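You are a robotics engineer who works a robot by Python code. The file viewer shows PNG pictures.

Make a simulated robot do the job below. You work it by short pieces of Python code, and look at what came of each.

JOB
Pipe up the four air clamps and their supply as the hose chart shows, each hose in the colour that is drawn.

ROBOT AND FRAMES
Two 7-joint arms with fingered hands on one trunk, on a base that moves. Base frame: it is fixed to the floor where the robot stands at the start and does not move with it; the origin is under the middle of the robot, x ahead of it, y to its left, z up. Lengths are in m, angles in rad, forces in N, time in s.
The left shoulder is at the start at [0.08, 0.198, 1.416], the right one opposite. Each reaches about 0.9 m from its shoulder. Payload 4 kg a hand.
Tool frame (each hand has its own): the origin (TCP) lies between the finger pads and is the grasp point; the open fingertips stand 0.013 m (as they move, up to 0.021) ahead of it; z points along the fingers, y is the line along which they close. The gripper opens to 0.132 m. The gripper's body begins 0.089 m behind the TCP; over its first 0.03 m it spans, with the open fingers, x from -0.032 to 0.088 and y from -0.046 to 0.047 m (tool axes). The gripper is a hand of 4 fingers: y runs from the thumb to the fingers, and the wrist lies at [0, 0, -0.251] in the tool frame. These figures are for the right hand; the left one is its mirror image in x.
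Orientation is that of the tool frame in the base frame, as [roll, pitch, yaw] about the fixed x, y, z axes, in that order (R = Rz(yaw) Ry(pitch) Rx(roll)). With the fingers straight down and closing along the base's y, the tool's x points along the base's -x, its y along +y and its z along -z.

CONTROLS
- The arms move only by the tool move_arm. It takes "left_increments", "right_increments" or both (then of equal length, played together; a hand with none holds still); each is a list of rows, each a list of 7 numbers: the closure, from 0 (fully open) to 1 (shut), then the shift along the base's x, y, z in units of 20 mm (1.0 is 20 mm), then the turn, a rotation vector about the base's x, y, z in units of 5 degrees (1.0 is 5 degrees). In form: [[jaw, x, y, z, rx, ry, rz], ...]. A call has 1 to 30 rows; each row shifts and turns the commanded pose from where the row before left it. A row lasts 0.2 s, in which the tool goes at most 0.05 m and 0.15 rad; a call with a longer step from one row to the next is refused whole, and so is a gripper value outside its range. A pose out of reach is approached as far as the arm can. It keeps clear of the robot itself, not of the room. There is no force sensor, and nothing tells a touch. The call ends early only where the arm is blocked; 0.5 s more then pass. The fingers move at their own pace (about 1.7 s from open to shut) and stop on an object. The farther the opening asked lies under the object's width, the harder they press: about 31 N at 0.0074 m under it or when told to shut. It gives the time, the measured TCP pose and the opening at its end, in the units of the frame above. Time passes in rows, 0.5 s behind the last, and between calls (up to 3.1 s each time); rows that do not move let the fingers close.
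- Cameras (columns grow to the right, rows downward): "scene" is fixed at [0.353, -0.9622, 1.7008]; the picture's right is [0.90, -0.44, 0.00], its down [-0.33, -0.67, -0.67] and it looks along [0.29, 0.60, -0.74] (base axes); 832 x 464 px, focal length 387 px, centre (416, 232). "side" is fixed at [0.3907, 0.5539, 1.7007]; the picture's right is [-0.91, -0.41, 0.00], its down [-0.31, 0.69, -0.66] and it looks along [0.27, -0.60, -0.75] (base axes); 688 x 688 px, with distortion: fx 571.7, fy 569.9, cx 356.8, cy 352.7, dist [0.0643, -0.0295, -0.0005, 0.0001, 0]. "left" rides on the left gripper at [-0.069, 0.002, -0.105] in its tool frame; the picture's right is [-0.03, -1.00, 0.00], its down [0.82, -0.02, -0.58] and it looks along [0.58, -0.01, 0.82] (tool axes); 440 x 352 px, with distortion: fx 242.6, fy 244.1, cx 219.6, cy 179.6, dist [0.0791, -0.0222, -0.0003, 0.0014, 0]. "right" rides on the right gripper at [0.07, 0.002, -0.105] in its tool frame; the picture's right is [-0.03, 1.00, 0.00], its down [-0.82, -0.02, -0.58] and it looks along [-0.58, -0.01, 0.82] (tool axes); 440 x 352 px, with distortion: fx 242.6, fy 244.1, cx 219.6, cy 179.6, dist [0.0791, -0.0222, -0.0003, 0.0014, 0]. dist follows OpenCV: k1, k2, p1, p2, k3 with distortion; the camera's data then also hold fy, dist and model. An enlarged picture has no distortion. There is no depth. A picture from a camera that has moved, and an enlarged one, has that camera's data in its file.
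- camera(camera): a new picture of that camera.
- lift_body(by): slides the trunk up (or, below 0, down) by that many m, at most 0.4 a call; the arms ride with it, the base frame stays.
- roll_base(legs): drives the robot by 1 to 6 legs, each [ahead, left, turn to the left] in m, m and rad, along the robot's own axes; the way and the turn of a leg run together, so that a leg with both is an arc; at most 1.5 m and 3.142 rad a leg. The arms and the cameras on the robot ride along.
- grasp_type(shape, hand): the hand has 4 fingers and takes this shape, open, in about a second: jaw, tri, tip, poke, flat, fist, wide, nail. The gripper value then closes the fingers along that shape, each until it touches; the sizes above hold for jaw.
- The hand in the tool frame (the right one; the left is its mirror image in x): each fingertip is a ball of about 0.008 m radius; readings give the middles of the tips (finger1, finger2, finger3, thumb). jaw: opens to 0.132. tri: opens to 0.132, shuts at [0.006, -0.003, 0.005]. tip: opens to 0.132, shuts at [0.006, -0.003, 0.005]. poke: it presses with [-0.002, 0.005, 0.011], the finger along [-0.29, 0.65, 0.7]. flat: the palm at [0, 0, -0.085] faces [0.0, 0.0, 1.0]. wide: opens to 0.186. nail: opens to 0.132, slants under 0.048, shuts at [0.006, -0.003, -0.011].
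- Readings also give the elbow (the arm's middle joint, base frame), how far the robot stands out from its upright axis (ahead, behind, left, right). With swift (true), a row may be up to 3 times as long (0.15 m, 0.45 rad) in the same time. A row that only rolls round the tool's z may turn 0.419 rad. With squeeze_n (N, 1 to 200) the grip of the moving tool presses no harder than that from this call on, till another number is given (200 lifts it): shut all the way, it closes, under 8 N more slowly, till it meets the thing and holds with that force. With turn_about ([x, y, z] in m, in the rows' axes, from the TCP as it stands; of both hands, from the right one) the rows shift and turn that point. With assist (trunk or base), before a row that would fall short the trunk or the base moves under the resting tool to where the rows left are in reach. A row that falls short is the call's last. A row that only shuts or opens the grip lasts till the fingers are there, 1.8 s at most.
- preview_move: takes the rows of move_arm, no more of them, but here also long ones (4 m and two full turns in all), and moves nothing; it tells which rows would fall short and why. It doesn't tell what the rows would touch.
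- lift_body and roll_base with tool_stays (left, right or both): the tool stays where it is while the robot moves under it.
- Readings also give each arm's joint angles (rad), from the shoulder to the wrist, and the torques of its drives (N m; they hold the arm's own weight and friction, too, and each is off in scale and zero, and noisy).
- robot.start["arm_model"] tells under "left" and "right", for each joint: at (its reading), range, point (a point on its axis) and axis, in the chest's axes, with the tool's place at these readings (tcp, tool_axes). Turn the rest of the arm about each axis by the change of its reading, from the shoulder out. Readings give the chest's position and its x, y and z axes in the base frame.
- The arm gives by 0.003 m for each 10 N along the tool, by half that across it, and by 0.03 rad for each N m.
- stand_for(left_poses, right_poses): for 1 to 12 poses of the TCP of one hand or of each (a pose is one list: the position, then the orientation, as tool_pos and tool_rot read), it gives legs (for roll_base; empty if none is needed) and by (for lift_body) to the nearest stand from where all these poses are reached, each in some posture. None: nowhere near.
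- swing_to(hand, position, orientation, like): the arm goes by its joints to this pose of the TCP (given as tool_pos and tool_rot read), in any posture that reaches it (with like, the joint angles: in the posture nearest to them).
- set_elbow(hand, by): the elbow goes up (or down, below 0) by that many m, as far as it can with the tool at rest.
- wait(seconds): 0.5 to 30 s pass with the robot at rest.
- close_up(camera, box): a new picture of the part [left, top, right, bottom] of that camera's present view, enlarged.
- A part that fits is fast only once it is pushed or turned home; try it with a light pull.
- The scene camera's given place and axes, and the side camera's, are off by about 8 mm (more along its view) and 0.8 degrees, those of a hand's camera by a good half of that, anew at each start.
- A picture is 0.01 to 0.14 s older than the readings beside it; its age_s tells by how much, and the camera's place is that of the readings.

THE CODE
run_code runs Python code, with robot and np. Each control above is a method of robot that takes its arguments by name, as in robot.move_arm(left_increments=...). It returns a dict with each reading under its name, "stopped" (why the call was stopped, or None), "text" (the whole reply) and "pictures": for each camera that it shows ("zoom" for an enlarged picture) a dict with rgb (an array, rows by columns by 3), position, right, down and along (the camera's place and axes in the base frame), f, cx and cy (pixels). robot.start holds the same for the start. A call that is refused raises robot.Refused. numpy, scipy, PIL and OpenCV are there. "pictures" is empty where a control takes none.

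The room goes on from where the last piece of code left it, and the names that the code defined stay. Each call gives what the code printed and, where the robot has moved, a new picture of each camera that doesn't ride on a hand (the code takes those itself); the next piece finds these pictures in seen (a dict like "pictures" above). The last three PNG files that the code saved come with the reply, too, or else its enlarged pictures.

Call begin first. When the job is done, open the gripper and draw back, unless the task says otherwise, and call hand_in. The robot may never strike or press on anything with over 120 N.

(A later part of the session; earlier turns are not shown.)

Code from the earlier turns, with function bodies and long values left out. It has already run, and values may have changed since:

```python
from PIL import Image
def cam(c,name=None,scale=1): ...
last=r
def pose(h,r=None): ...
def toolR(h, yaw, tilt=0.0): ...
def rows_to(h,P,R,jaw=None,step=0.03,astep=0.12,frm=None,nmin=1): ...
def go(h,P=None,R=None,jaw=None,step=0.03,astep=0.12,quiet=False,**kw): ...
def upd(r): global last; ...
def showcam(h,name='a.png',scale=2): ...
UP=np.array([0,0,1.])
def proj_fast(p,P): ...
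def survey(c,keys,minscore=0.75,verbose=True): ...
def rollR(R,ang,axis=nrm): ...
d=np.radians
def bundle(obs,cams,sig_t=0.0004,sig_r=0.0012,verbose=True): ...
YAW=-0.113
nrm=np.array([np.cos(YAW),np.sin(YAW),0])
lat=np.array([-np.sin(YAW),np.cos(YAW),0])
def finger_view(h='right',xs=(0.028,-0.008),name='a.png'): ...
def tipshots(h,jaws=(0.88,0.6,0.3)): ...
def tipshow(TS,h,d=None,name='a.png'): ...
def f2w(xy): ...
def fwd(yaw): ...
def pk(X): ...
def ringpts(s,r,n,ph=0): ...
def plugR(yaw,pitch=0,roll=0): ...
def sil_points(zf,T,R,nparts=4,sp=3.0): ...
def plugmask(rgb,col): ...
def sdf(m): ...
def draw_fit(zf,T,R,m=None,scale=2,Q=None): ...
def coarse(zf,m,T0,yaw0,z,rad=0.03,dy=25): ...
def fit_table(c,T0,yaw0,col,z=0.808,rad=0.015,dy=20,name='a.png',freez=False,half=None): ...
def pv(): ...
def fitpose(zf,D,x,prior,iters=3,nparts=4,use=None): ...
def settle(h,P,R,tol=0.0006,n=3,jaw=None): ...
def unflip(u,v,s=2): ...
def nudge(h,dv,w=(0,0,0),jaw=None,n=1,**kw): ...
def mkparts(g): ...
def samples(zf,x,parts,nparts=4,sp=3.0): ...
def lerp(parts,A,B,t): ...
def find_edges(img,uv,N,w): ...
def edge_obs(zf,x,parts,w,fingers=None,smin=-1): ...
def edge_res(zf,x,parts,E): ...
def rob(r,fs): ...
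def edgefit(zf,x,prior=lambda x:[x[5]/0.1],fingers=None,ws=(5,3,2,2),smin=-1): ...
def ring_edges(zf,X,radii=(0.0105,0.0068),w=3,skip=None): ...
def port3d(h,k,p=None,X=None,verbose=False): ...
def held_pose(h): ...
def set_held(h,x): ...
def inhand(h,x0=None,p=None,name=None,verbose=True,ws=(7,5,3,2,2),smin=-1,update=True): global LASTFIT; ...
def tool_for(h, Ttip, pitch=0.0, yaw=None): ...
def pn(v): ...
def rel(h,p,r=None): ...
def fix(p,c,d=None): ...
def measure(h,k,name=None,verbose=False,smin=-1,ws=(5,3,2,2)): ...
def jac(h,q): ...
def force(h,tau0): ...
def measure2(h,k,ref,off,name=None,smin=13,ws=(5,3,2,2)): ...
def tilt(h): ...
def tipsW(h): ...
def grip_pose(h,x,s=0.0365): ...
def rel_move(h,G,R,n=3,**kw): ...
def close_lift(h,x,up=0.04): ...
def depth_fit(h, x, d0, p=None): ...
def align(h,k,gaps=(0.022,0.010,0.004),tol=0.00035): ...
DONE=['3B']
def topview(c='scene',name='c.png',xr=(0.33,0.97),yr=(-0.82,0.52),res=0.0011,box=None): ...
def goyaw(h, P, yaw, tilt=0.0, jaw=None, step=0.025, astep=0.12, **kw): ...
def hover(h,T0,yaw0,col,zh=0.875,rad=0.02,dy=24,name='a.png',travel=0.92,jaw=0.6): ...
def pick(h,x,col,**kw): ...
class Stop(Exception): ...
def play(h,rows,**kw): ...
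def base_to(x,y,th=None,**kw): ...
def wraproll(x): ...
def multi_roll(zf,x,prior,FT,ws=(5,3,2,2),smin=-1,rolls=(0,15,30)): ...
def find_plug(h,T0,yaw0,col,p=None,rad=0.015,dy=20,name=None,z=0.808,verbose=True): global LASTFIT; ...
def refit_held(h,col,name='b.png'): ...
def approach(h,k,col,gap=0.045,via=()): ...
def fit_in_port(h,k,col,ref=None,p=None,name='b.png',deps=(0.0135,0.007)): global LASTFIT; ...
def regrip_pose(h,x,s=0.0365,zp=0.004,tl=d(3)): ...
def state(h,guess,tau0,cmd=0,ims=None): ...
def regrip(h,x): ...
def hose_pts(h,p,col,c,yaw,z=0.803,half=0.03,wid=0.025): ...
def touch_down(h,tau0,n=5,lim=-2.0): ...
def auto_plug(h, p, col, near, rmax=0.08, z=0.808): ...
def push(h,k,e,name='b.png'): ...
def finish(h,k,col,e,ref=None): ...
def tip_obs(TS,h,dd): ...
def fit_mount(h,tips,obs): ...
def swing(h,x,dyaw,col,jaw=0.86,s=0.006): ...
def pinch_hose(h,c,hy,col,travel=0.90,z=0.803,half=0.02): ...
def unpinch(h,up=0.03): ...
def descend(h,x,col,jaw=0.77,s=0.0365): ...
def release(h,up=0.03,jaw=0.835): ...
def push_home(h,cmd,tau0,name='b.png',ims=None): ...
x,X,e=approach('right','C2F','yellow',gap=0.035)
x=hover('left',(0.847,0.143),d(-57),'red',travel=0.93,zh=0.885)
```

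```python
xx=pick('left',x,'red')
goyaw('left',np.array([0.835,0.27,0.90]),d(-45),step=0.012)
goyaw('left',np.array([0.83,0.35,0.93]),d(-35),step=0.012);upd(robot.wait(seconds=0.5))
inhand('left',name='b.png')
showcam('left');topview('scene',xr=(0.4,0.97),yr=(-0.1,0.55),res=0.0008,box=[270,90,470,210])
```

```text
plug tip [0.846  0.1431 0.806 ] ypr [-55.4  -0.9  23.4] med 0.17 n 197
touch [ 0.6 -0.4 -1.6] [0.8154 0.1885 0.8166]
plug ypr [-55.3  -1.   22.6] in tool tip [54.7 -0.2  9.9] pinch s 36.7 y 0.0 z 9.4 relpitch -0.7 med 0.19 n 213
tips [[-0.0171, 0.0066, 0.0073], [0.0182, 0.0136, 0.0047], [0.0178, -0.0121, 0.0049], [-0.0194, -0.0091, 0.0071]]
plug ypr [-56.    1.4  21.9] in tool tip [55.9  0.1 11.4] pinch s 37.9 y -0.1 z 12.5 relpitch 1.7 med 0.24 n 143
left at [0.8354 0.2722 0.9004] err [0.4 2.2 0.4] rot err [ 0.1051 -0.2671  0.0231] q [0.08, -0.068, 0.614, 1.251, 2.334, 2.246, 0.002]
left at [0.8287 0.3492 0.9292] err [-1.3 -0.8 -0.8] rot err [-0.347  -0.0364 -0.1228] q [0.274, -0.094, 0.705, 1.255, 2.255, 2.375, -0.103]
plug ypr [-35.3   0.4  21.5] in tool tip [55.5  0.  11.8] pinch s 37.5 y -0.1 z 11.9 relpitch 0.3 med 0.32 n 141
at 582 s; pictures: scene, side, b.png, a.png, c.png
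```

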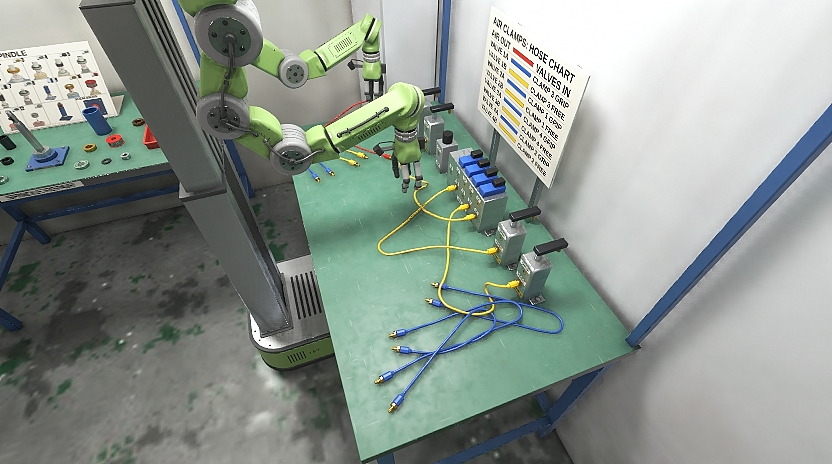

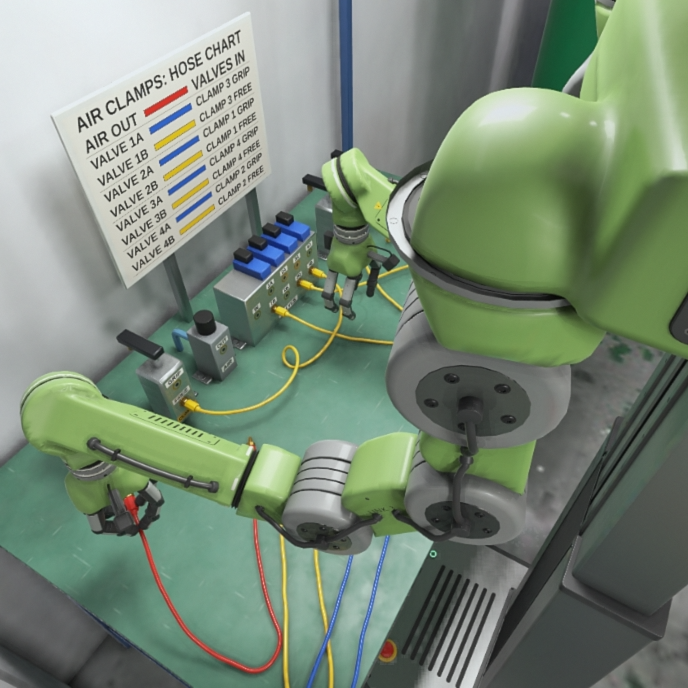

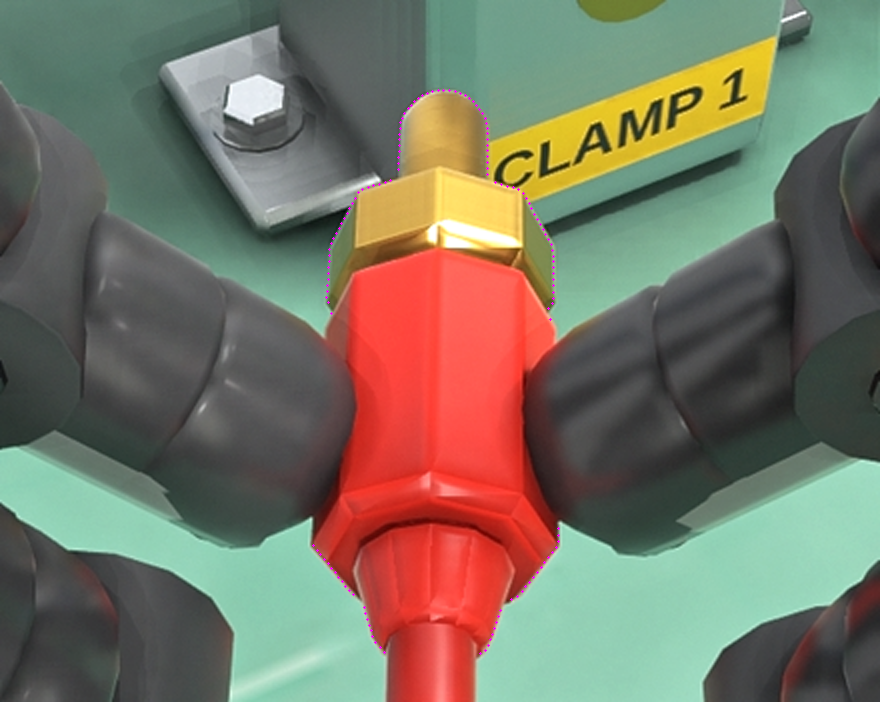

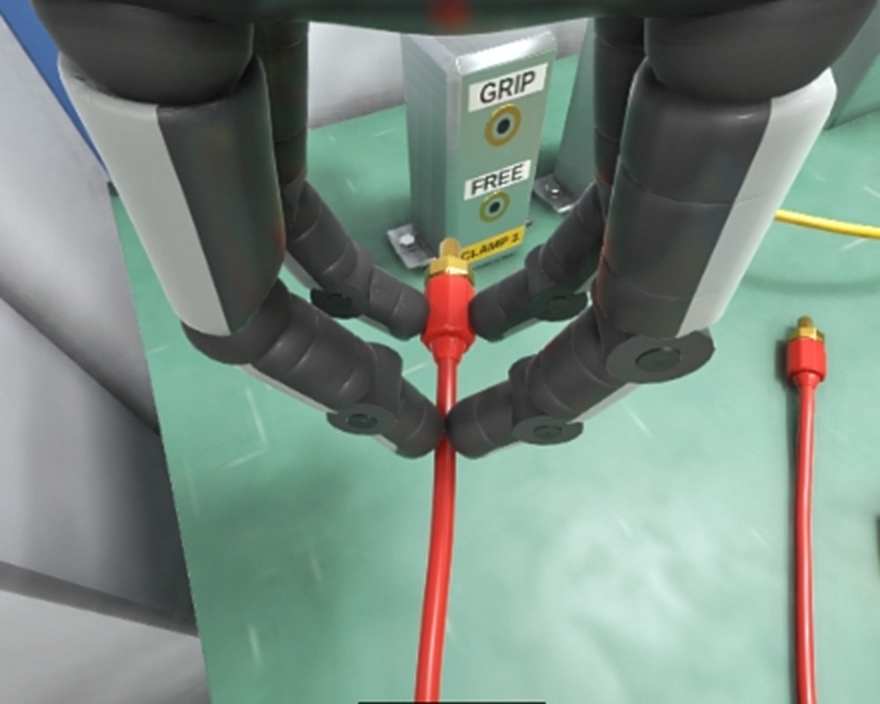

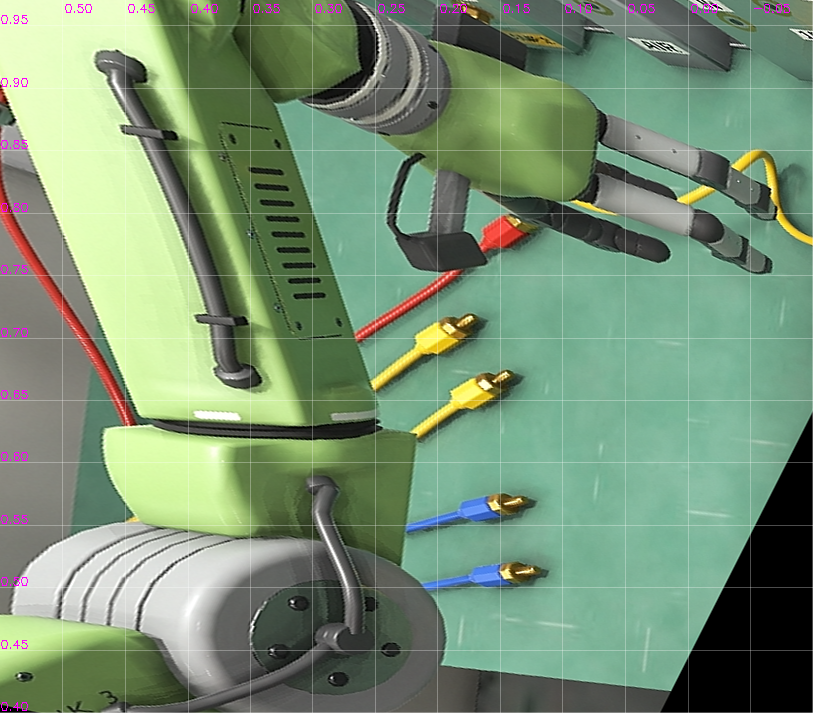

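```python
print(pose('left')[0],pose('right')[0],DONE)
topview('side','a.png',(0.4,1.0),(-0.3,0.5),0.0008,None)
```

```text
[0.8287 0.3489 0.9292] [ 0.7192 -0.1606  0.9478] ['3B', 'C4F', '1B', 'C3F', '4B', 'C2F']
at 582 s; pictures: a.png
```

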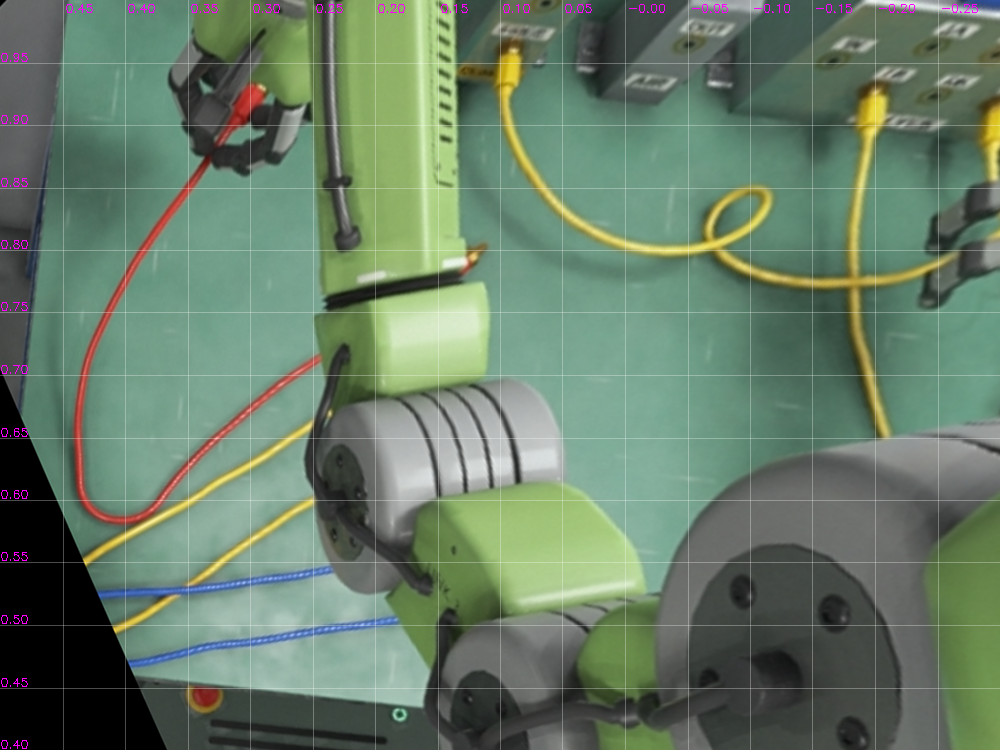

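```python
Image.fromarray(cam('scene')['rgb']).resize((1248,696)).save('a.png')
Image.fromarray(cam('side')['rgb']).save('b.png')
print({k:v for k,v in last.items() if 'elbow' in k})
```

```text
{'left_elbow': [0.528, 0.2989, 1.1259], 'right_elbow': [0.425, -0.1179, 1.1244]}
at 582 s; pictures: a.png, b.png
```

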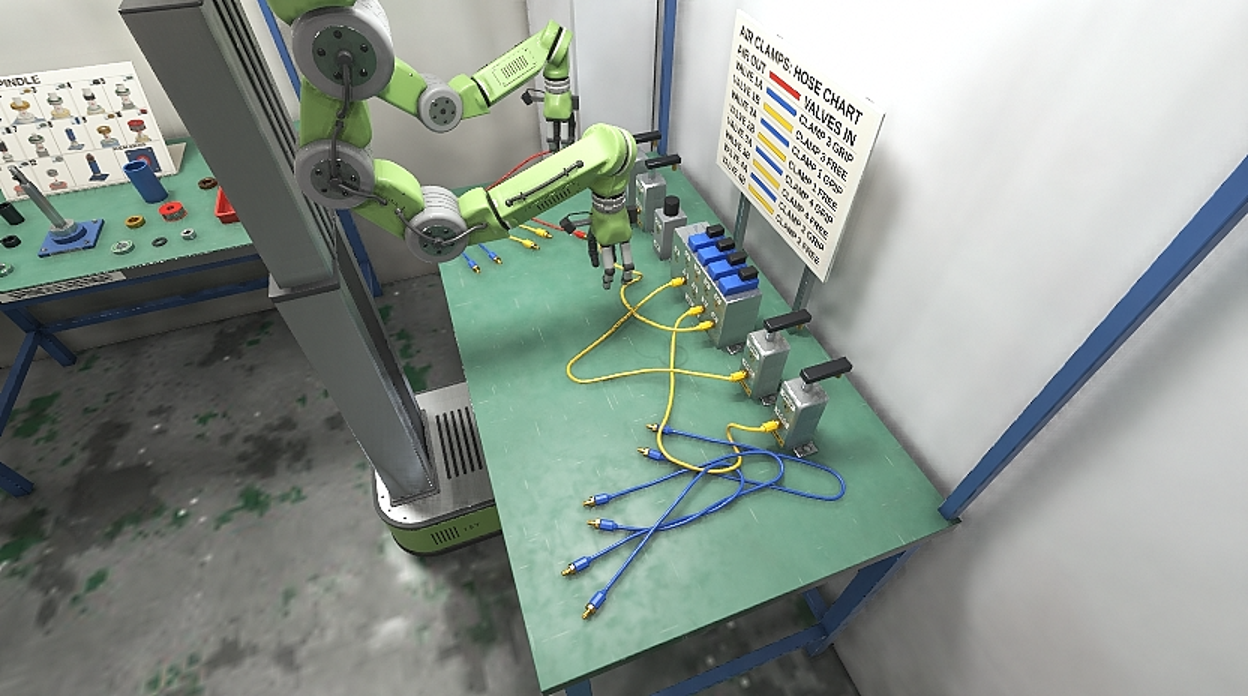

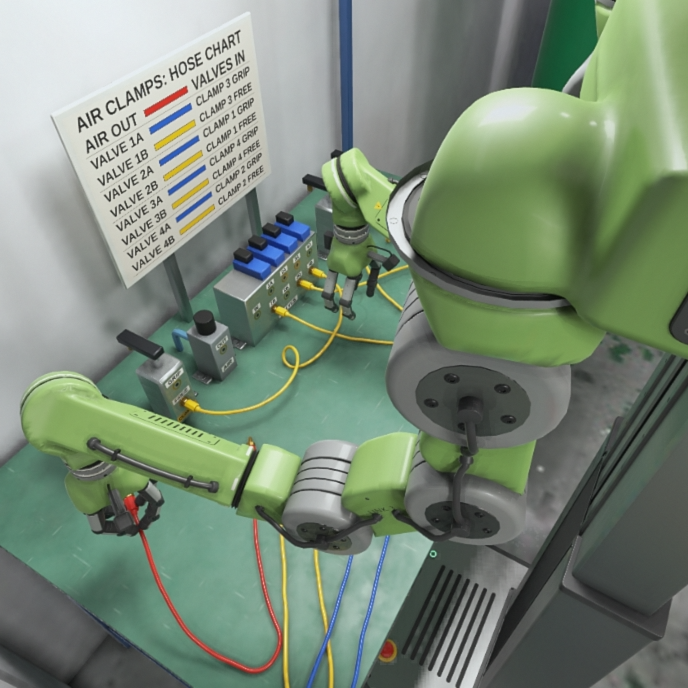

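```python
x=hover('right',(0.802,0.112),d(-57),'red',travel=0.935)
print(last['right_elbow'])
```

```text
right at [0.7681 0.1637 0.9363] err [-1.2217  1.3798  1.3   ] rot err [-0.3524  0.0164  0.0708] q [-0.726, 0.298, 0.29, 1.29, 2.229, 2.396, 2.278]
plug tip [0.8014 0.1127 0.8076] ypr [-55.8  -1.1  24.5] med 0.16 n 216
[0.5166, -0.0156, 1.1224]
at 587 s; pictures: scene, side, a.png, b.png
```

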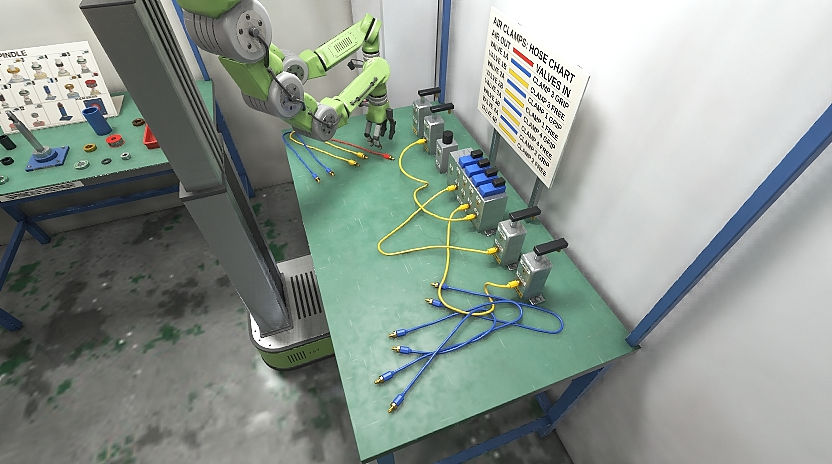

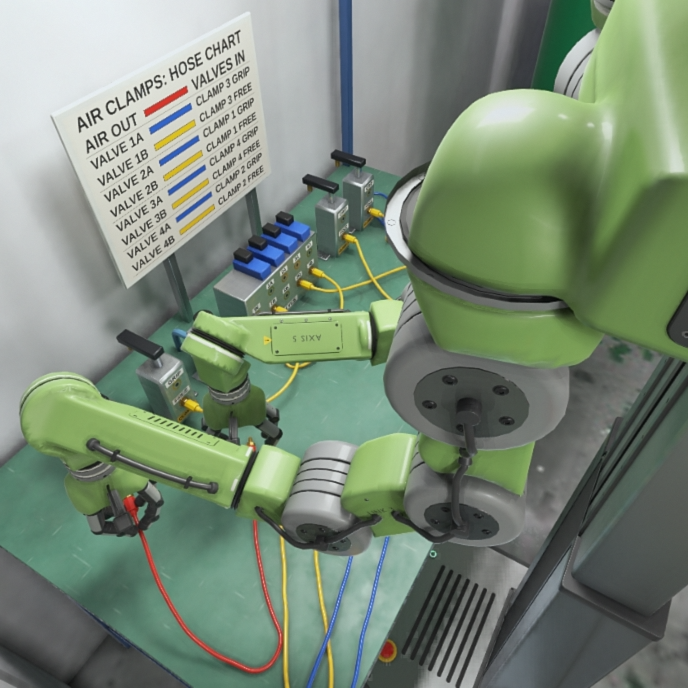

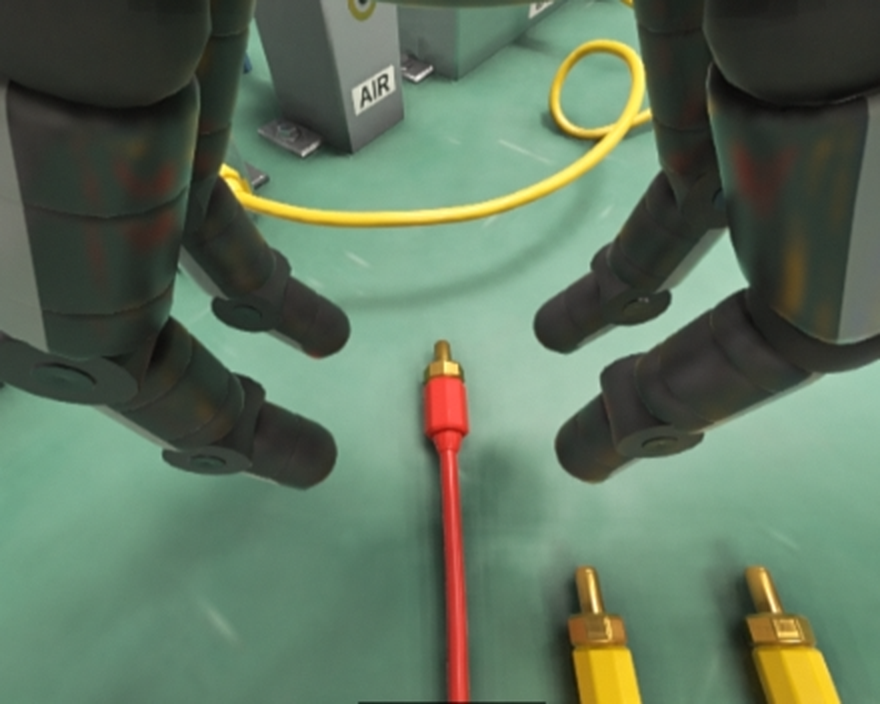

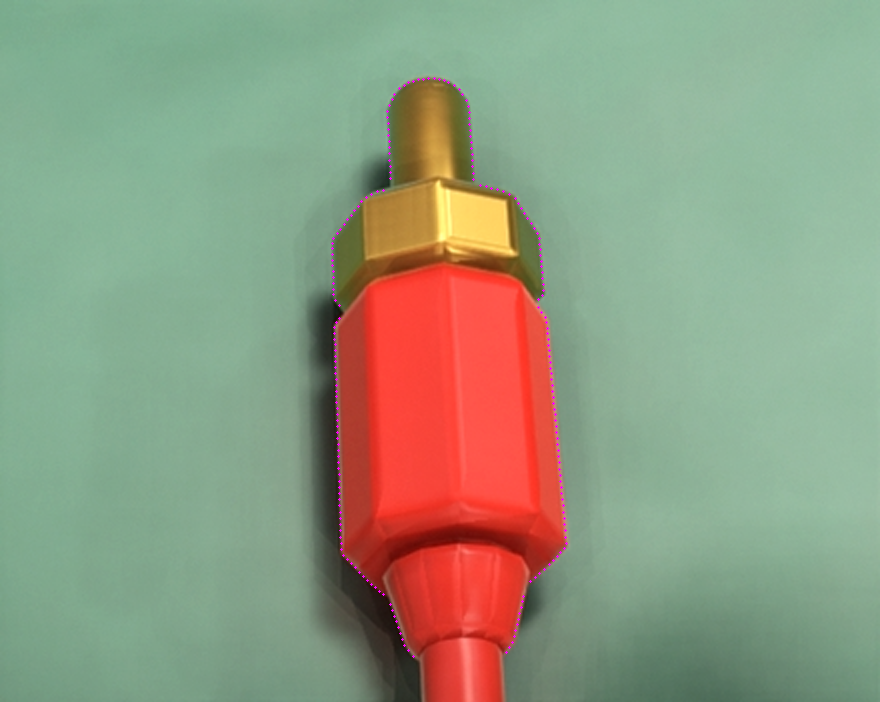

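```python
x=pick('right',x,'red');showcam('right')
```

```text
plug tip [0.8014 0.1137 0.8075] ypr [-56.   -1.1  24. ] med 0.19 n 201
touch [ 0.4  1.7 -3.5] [0.7704 0.1592 0.8139]
plug ypr [-56.   -1.1  23.8] in tool tip [-54.3   0.1   6.6] pinch s 36.3 y 0.1 z 6.0 relpitch -1.0 med 0.16 n 212
tips [[0.0188, 0.0064, 0.0016], [-0.0182, 0.0114, 0.0018], [-0.0178, -0.0111, 0.0034], [0.0186, -0.0092, 0.002]]
plug ypr [-55.8  -1.9  26.3] in tool tip [-55.1  -0.7   9.2] pinch s 37.2 y -0.8 z 8.0 relpitch -1.8 med 0.27 n 133
at 598 s; pictures: scene, side, b.png, a.png
```

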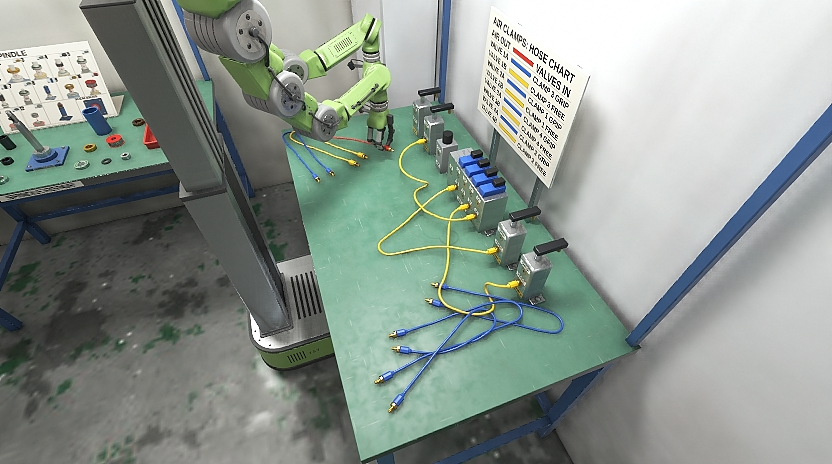

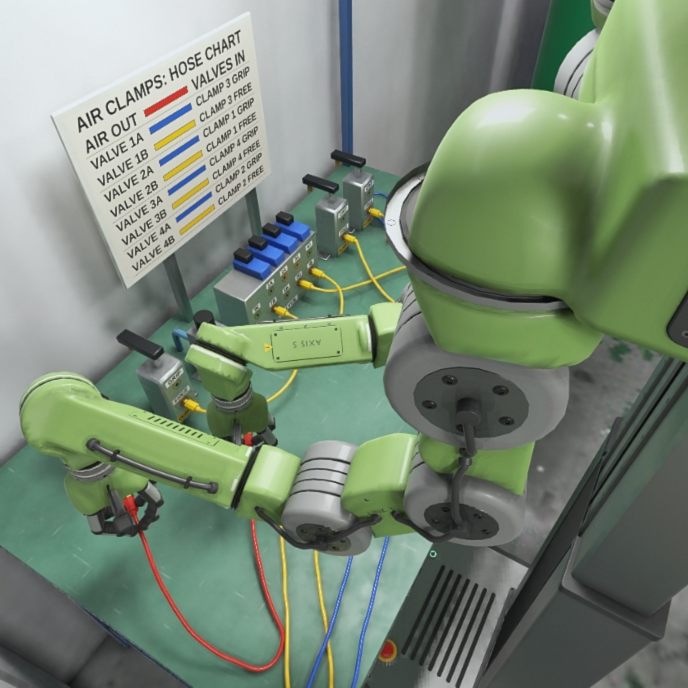

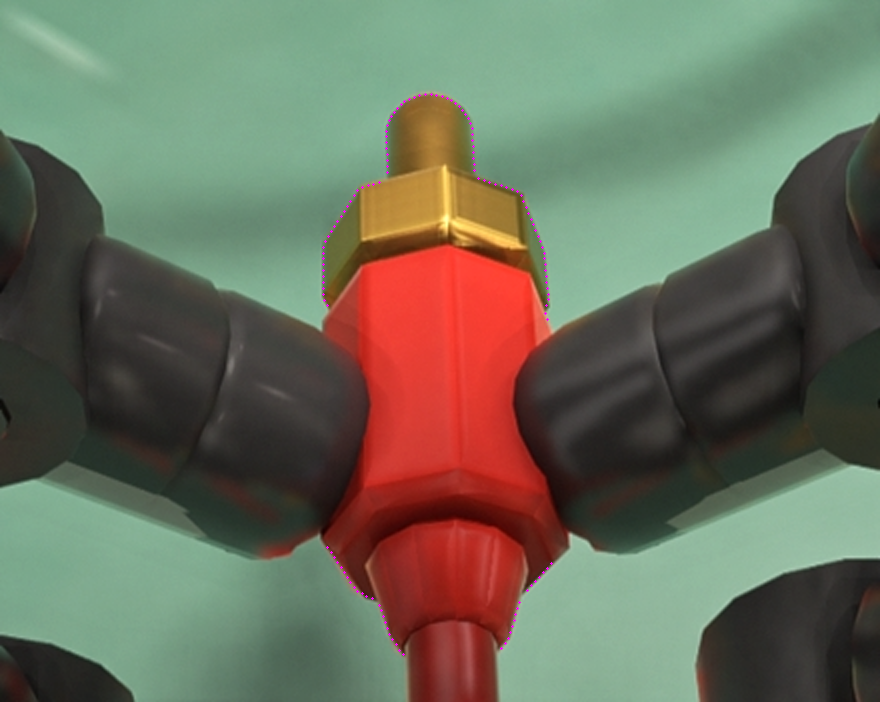

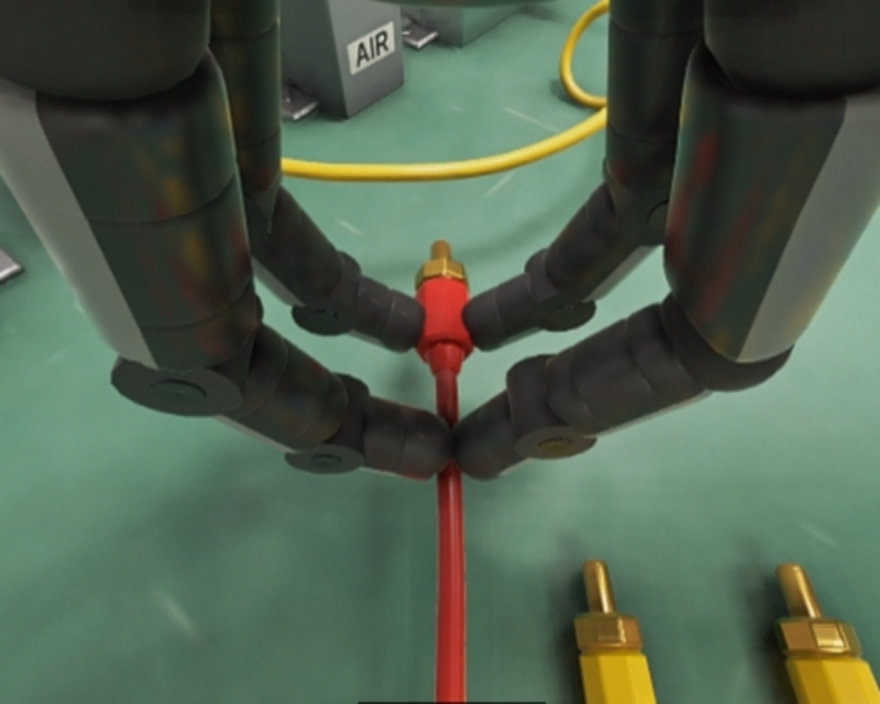

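```python
go('right',np.r_[pose('right')[0][:2],0.93],None,step=0.015)
print(last['chest_position'] if 'chest_position' in last else [k for k in last.keys()])
```

```text
right at [0.7711 0.1591 0.9299] err [ 1.2 -0.2 -0.1] rot err None q [-0.71, 0.298, 0.278, 1.285, 2.26, 2.361, 2.272]
['stopped', 'text', 'time', 'left_tool_pos', 'left_tool_rot', 'left_gripper_width', 'left_shape', 'left_fingertips', 'left_joint angles', 'left_joint torques', 'left_elbow', 'right_tool_pos', 'right_tool_rot', 'right_gripper_width', 'right_shape', 'right_fingertips', 'right_joint angles', 'right_joint torques', 'right_elbow', "right joints allow a turn about the tool's z of", 'trunk travel left (down, up)', 'robot x, y, heading', 'stands out', 'chest position', 'chest axes', 'pictures']
at 599 s; pictures: scene, side
```

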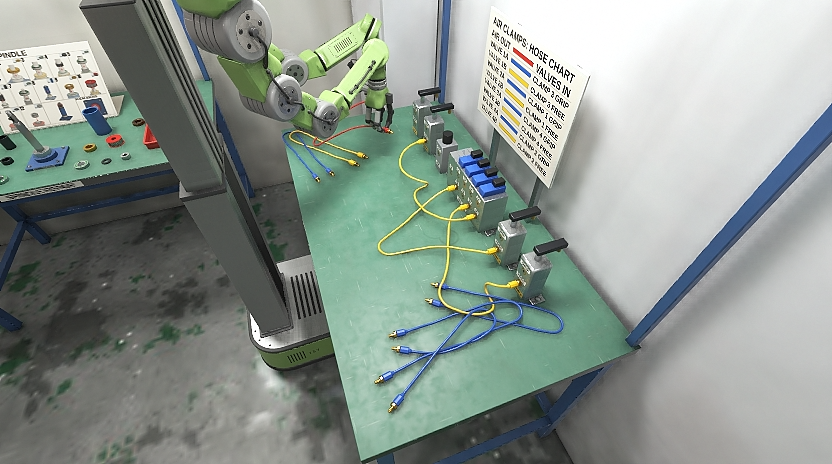

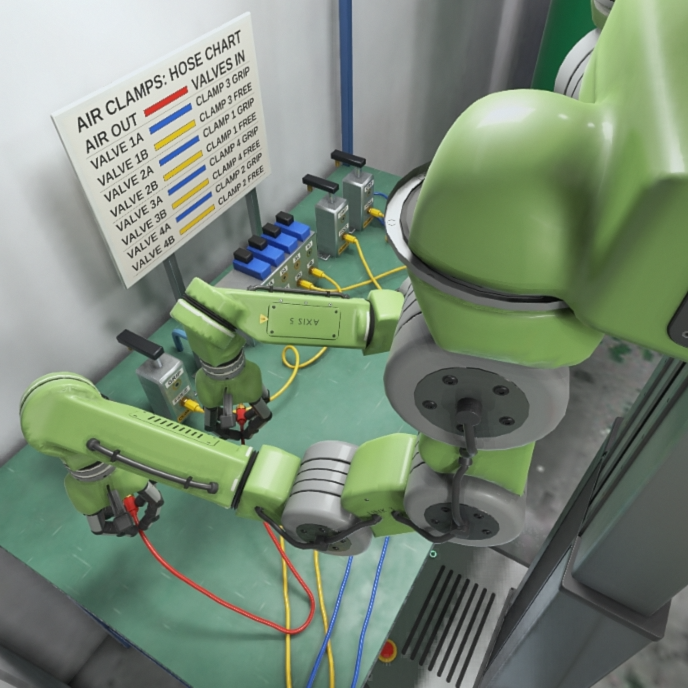

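```python
print(last['trunk travel left (down, up)'],last['chest position'])
def go2(PL,RL,PR,RR,step=0.015,astep=0.08):
    n=max(len(rows_to('left',PL,RL,None,step,astep)),len(rows_to('right',PR,RR,None,step,astep)))
    a=rows_to('left',PL,RL,None,step,astep,nmin=n);b=rows_to('right',PR,RR,None,step,astep,nmin=n)
    for i in range(0,n,30):
        r=upd(robot.move_arm(left_increments=[list(map(float,x)) for x in a[i:i+30]],right_increments=[list(map(float,x)) for x in b[i:i+30]]))
        if r['stopped'] or 'out of reach' in r['text']: raise Stop(r['stopped'] or 'out of reach')
    print(pose('left')[0],pose('right')[0])
r=upd(robot.lift_body(by=0.10));print(r['stopped'],pose('left')[0],pose('right')[0],last['trunk travel left (down, up)'])
```

```text
[-0.821, 0.019] [0.3233, 0.094, 1.4119]
None [0.8297 0.3488 0.9486] [0.7718 0.1587 0.948 ] [-0.84, 0.0]
at 600 s; pictures: scene, side
```

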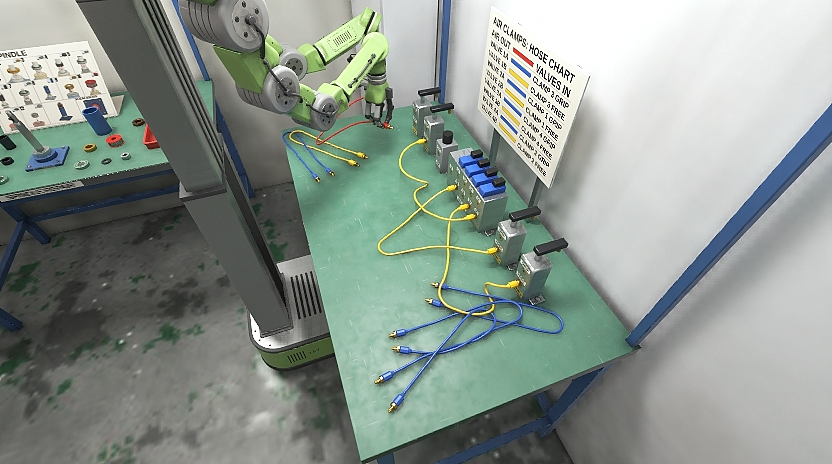

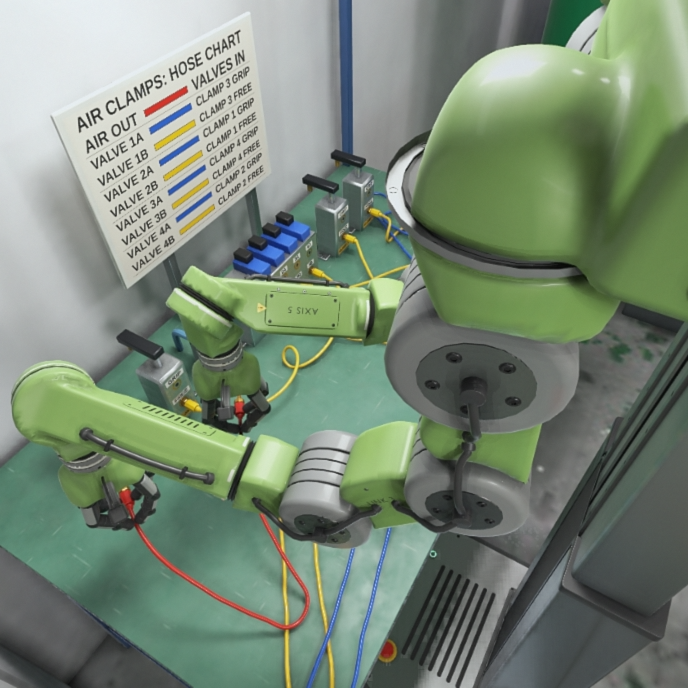

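```python
go2(np.array([0.82,0.35,0.968]),toolR('left',d(-45)),np.array([0.78,-0.07,0.968]),toolR('right',d(-35)))
```

```text
[0.8212 0.3513 0.9676] [ 0.7788 -0.0703  0.9697]
at 604 s; pictures: scene, side
```

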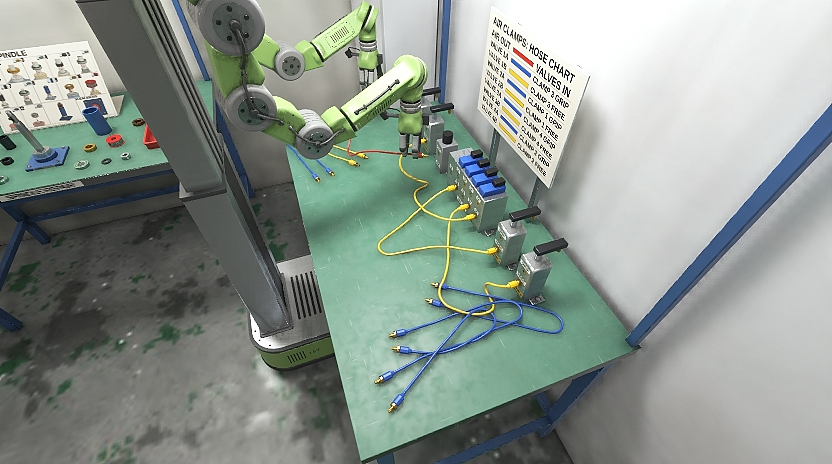

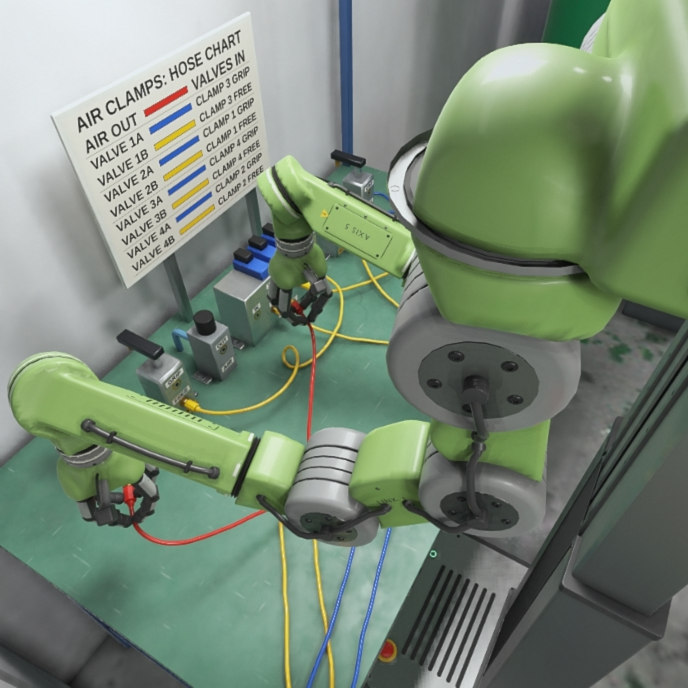

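```python
go2(np.array([0.79,0.21,0.968]),toolR('left',d(-20)),np.array([0.78,-0.19,0.968]),toolR('right',d(-15)))
go2(np.array([0.81,0.11,0.95]),toolR('left',YAW),np.array([0.79,-0.10,0.94]),toolR('right',YAW))
x=refit_held('left','red',name='a.png');x=refit_held('right','red',name='b.png')
```

```text
[0.7887 0.2084 0.9676] [ 0.78   -0.1892  0.9663]
[0.8103 0.1107 0.9494] [ 0.7896 -0.1002  0.9399]
plug ypr [-6.5 -1.7 65.4] in tool tip [55.5 -0.3 13.4] pinch s 37.5 y -0.5 z 12.3 relpitch -1.6 med 0.33 n 132
plug ypr [-6.3 -2.8 26.5] in tool tip [-55.6  -0.6  11. ] pinch s 37.6 y -0.7 z 9.3 relpitch -2.6 med 0.36 n 131
at 609 s; pictures: scene, side, a.png, b.png
```

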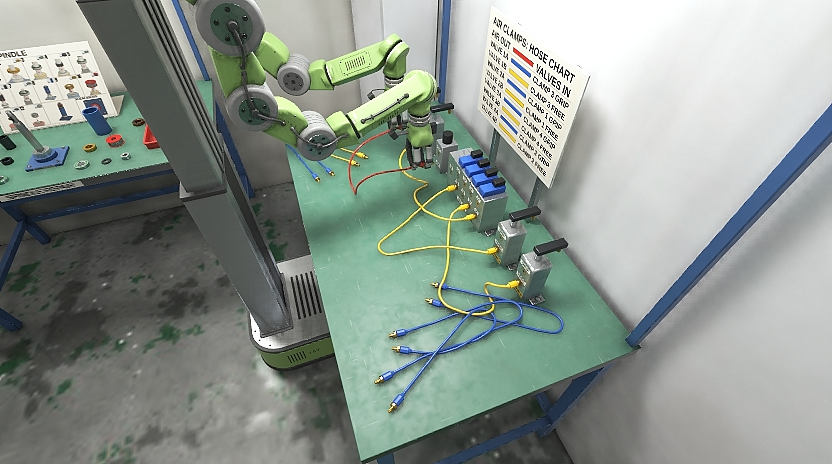

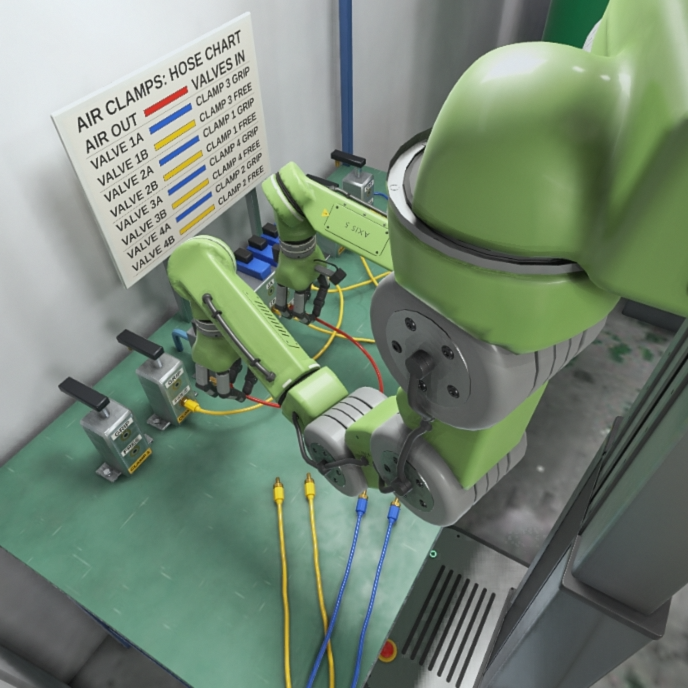

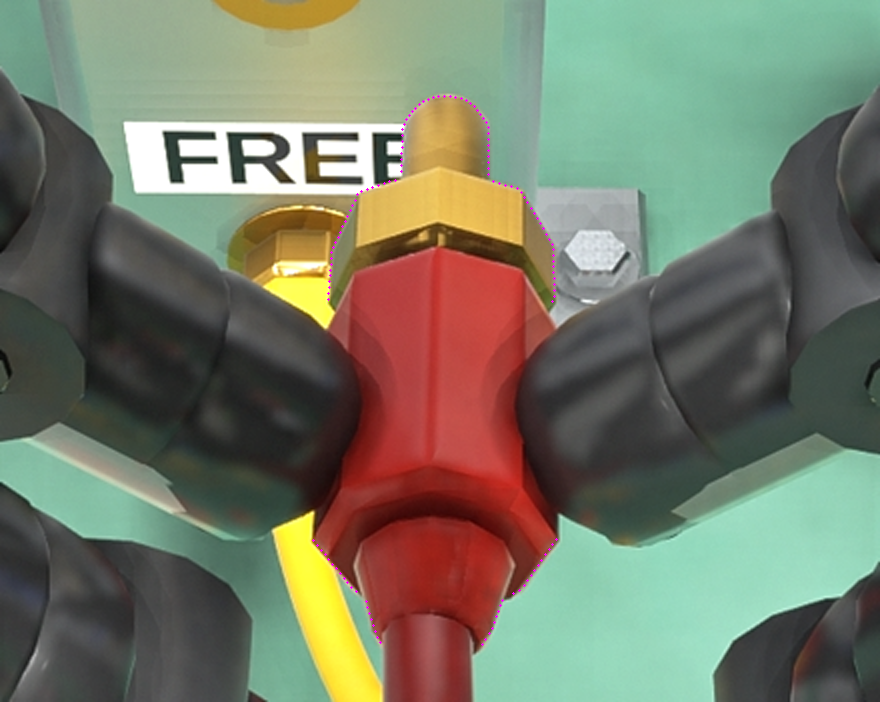

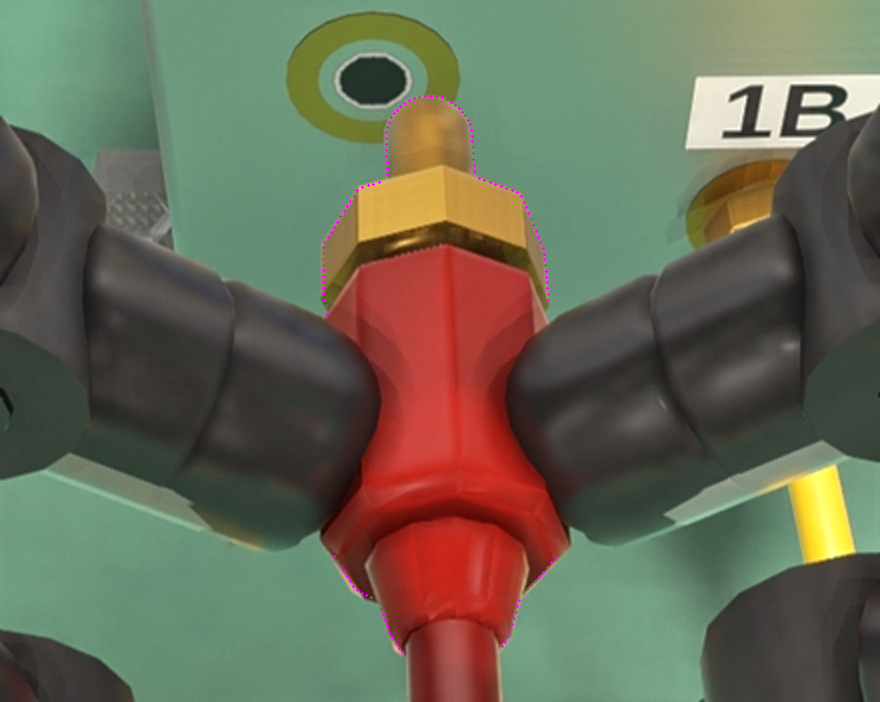

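```python
x,X,e=approach('right','IN','red');showcam('right')
```

```text
right at [ 0.8063 -0.0984  0.8831] err [-0.4953 -0.1234 -0.4155] rot err [0.1016 0.0845 0.2046] q [-0.141, 0.026, 0.405, 1.29, 2.44, 2.065, 1.023]
plug ypr [-6.2 -0.7 26.8] in tool tip [-55.2  -0.5  11.1] pinch s 37.3 y -0.7 z 9.0 relpitch -3.2 med 0.25 n 129
IN tip-port [-45.4   -0.84   0.84] yaw 0.2 pitch -0.7 | pinch s 37.3 y -0.7 z 9.0 med 0.29 n 129 | port [-0.51  0.96 -1.29] [96, 96]
IN tip-port [-22.04   0.41   0.16] yaw 0.3 pitch -0.3 | pinch s 37.3 y -0.8 z 9.1 med 0.22 n 130 | port [-0.69  0.97  0.35] [96, 96]
IN tip-port [-10.43  -0.6    0.27] yaw 0.3 pitch -0.5 | pinch s 36.3 y -0.6 z 8.2 med 0.22 n 131 | port [ 0.55  0.02 -0.07] [85, 96]
IN tip-port [-4.1  -0.18  0.1 ] yaw 0.3 pitch -0.9 | pinch s 36.2 y -0.6 z 8.3 med 0.27 n 128 | port [-0.24  1.42 -0.66] [84, 77]
at 616 s; pictures: scene, side, b.png, a.png
```

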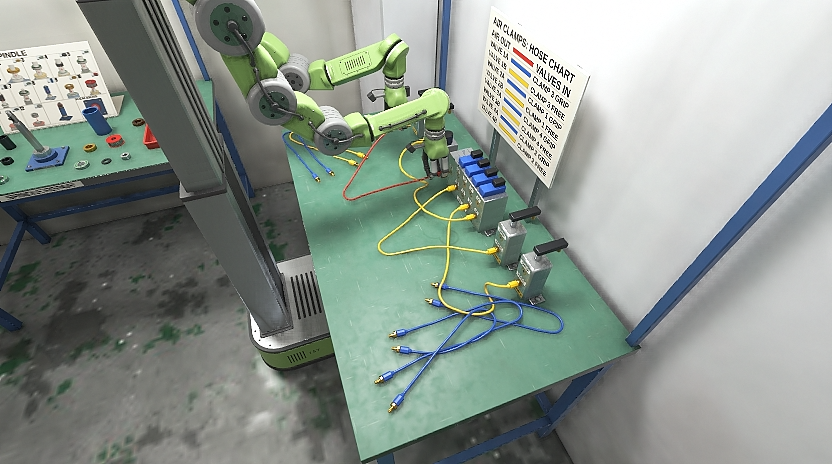

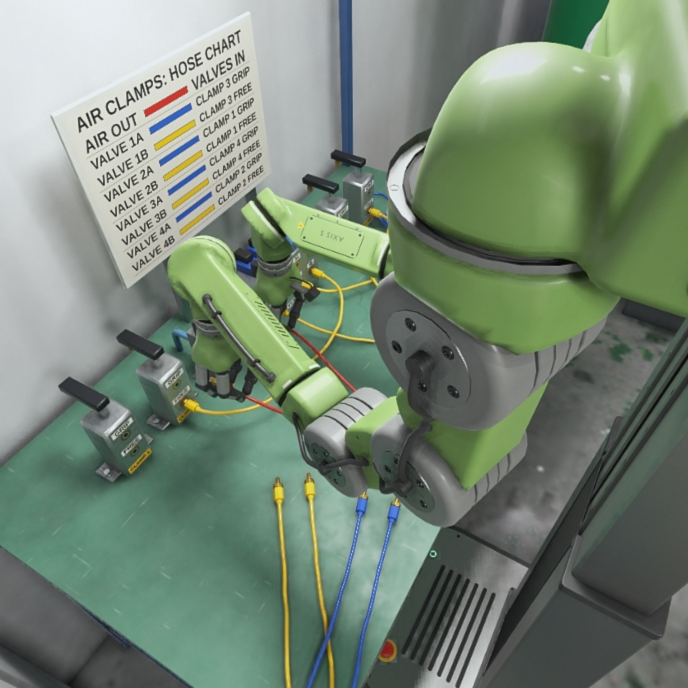

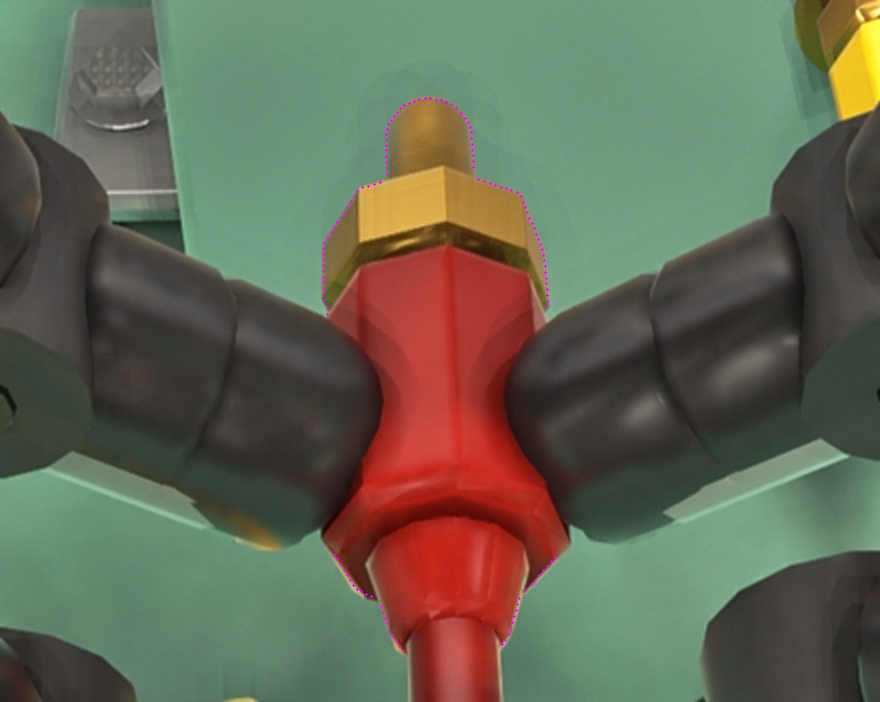

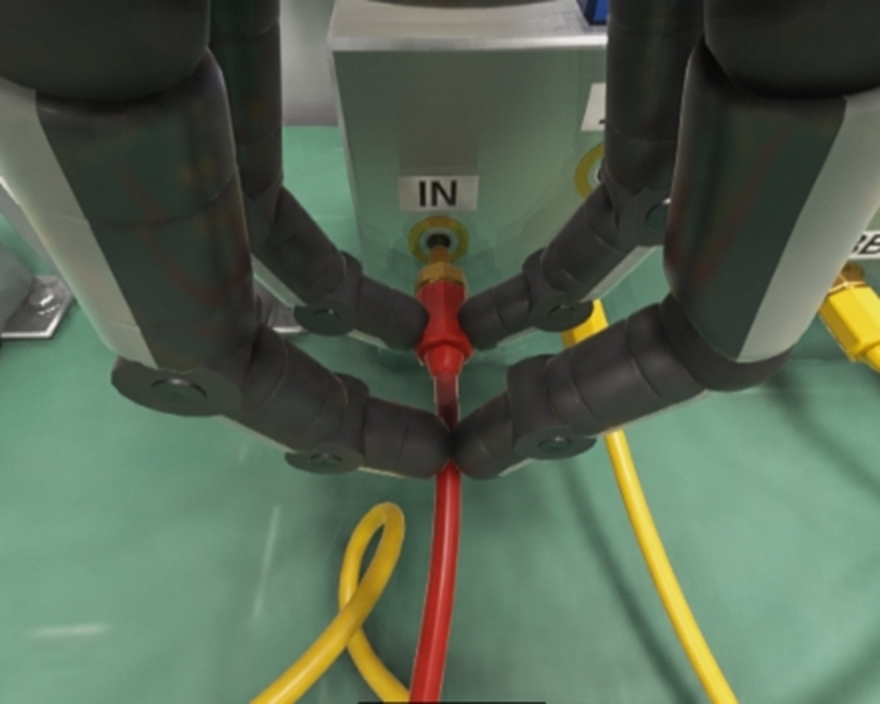

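```python
def partial(h,k,e,cmds=(0.005,0.0085),name='b.png'):
    tau0=np.array(last[h+'_joint torques']);ims=[]
    nudge(h,(cmds[0]-e@nrm)*nrm-(e@lat)*lat-e[2]*UP,n=4);upd(robot.wait(seconds=0.5))
    x,dep,F,good=state(h,0.004,tau0,cmds[0],ims);cmd=cmds[0]
    for c in cmds[1:]:
        if not good or dep<0.0025 or F@nrm>7: break
        nudge(h,(c-cmd)*nrm,n=2);cmd=c;upd(robot.wait(seconds=0.5));x,dep,F,good=state(h,0.007,tau0,cmd,ims)
    Image.fromarray(np.hstack(ims)).save(name)
    return x,dep,cmd,tau0
x,dep,cmd,tau0=partial('right','IN',e)
```

```text
cmd 5.0 depth 4.39 (sc 0.30) F [ 3.3  0.8 -1.7] yaw 0.1 pitch 3.6 pinch s 38.4 z 12.1 med 0.29 n 93 
  cmd 8.5 depth 6.51 (sc 0.30) F [ 4.4  0.8 -1.3] yaw -0.2 pitch -1.7 pinch s 36.3 z 8.5 med 0.39 n 96 BAD FIT
at 622 s; pictures: scene, side, b.png
```

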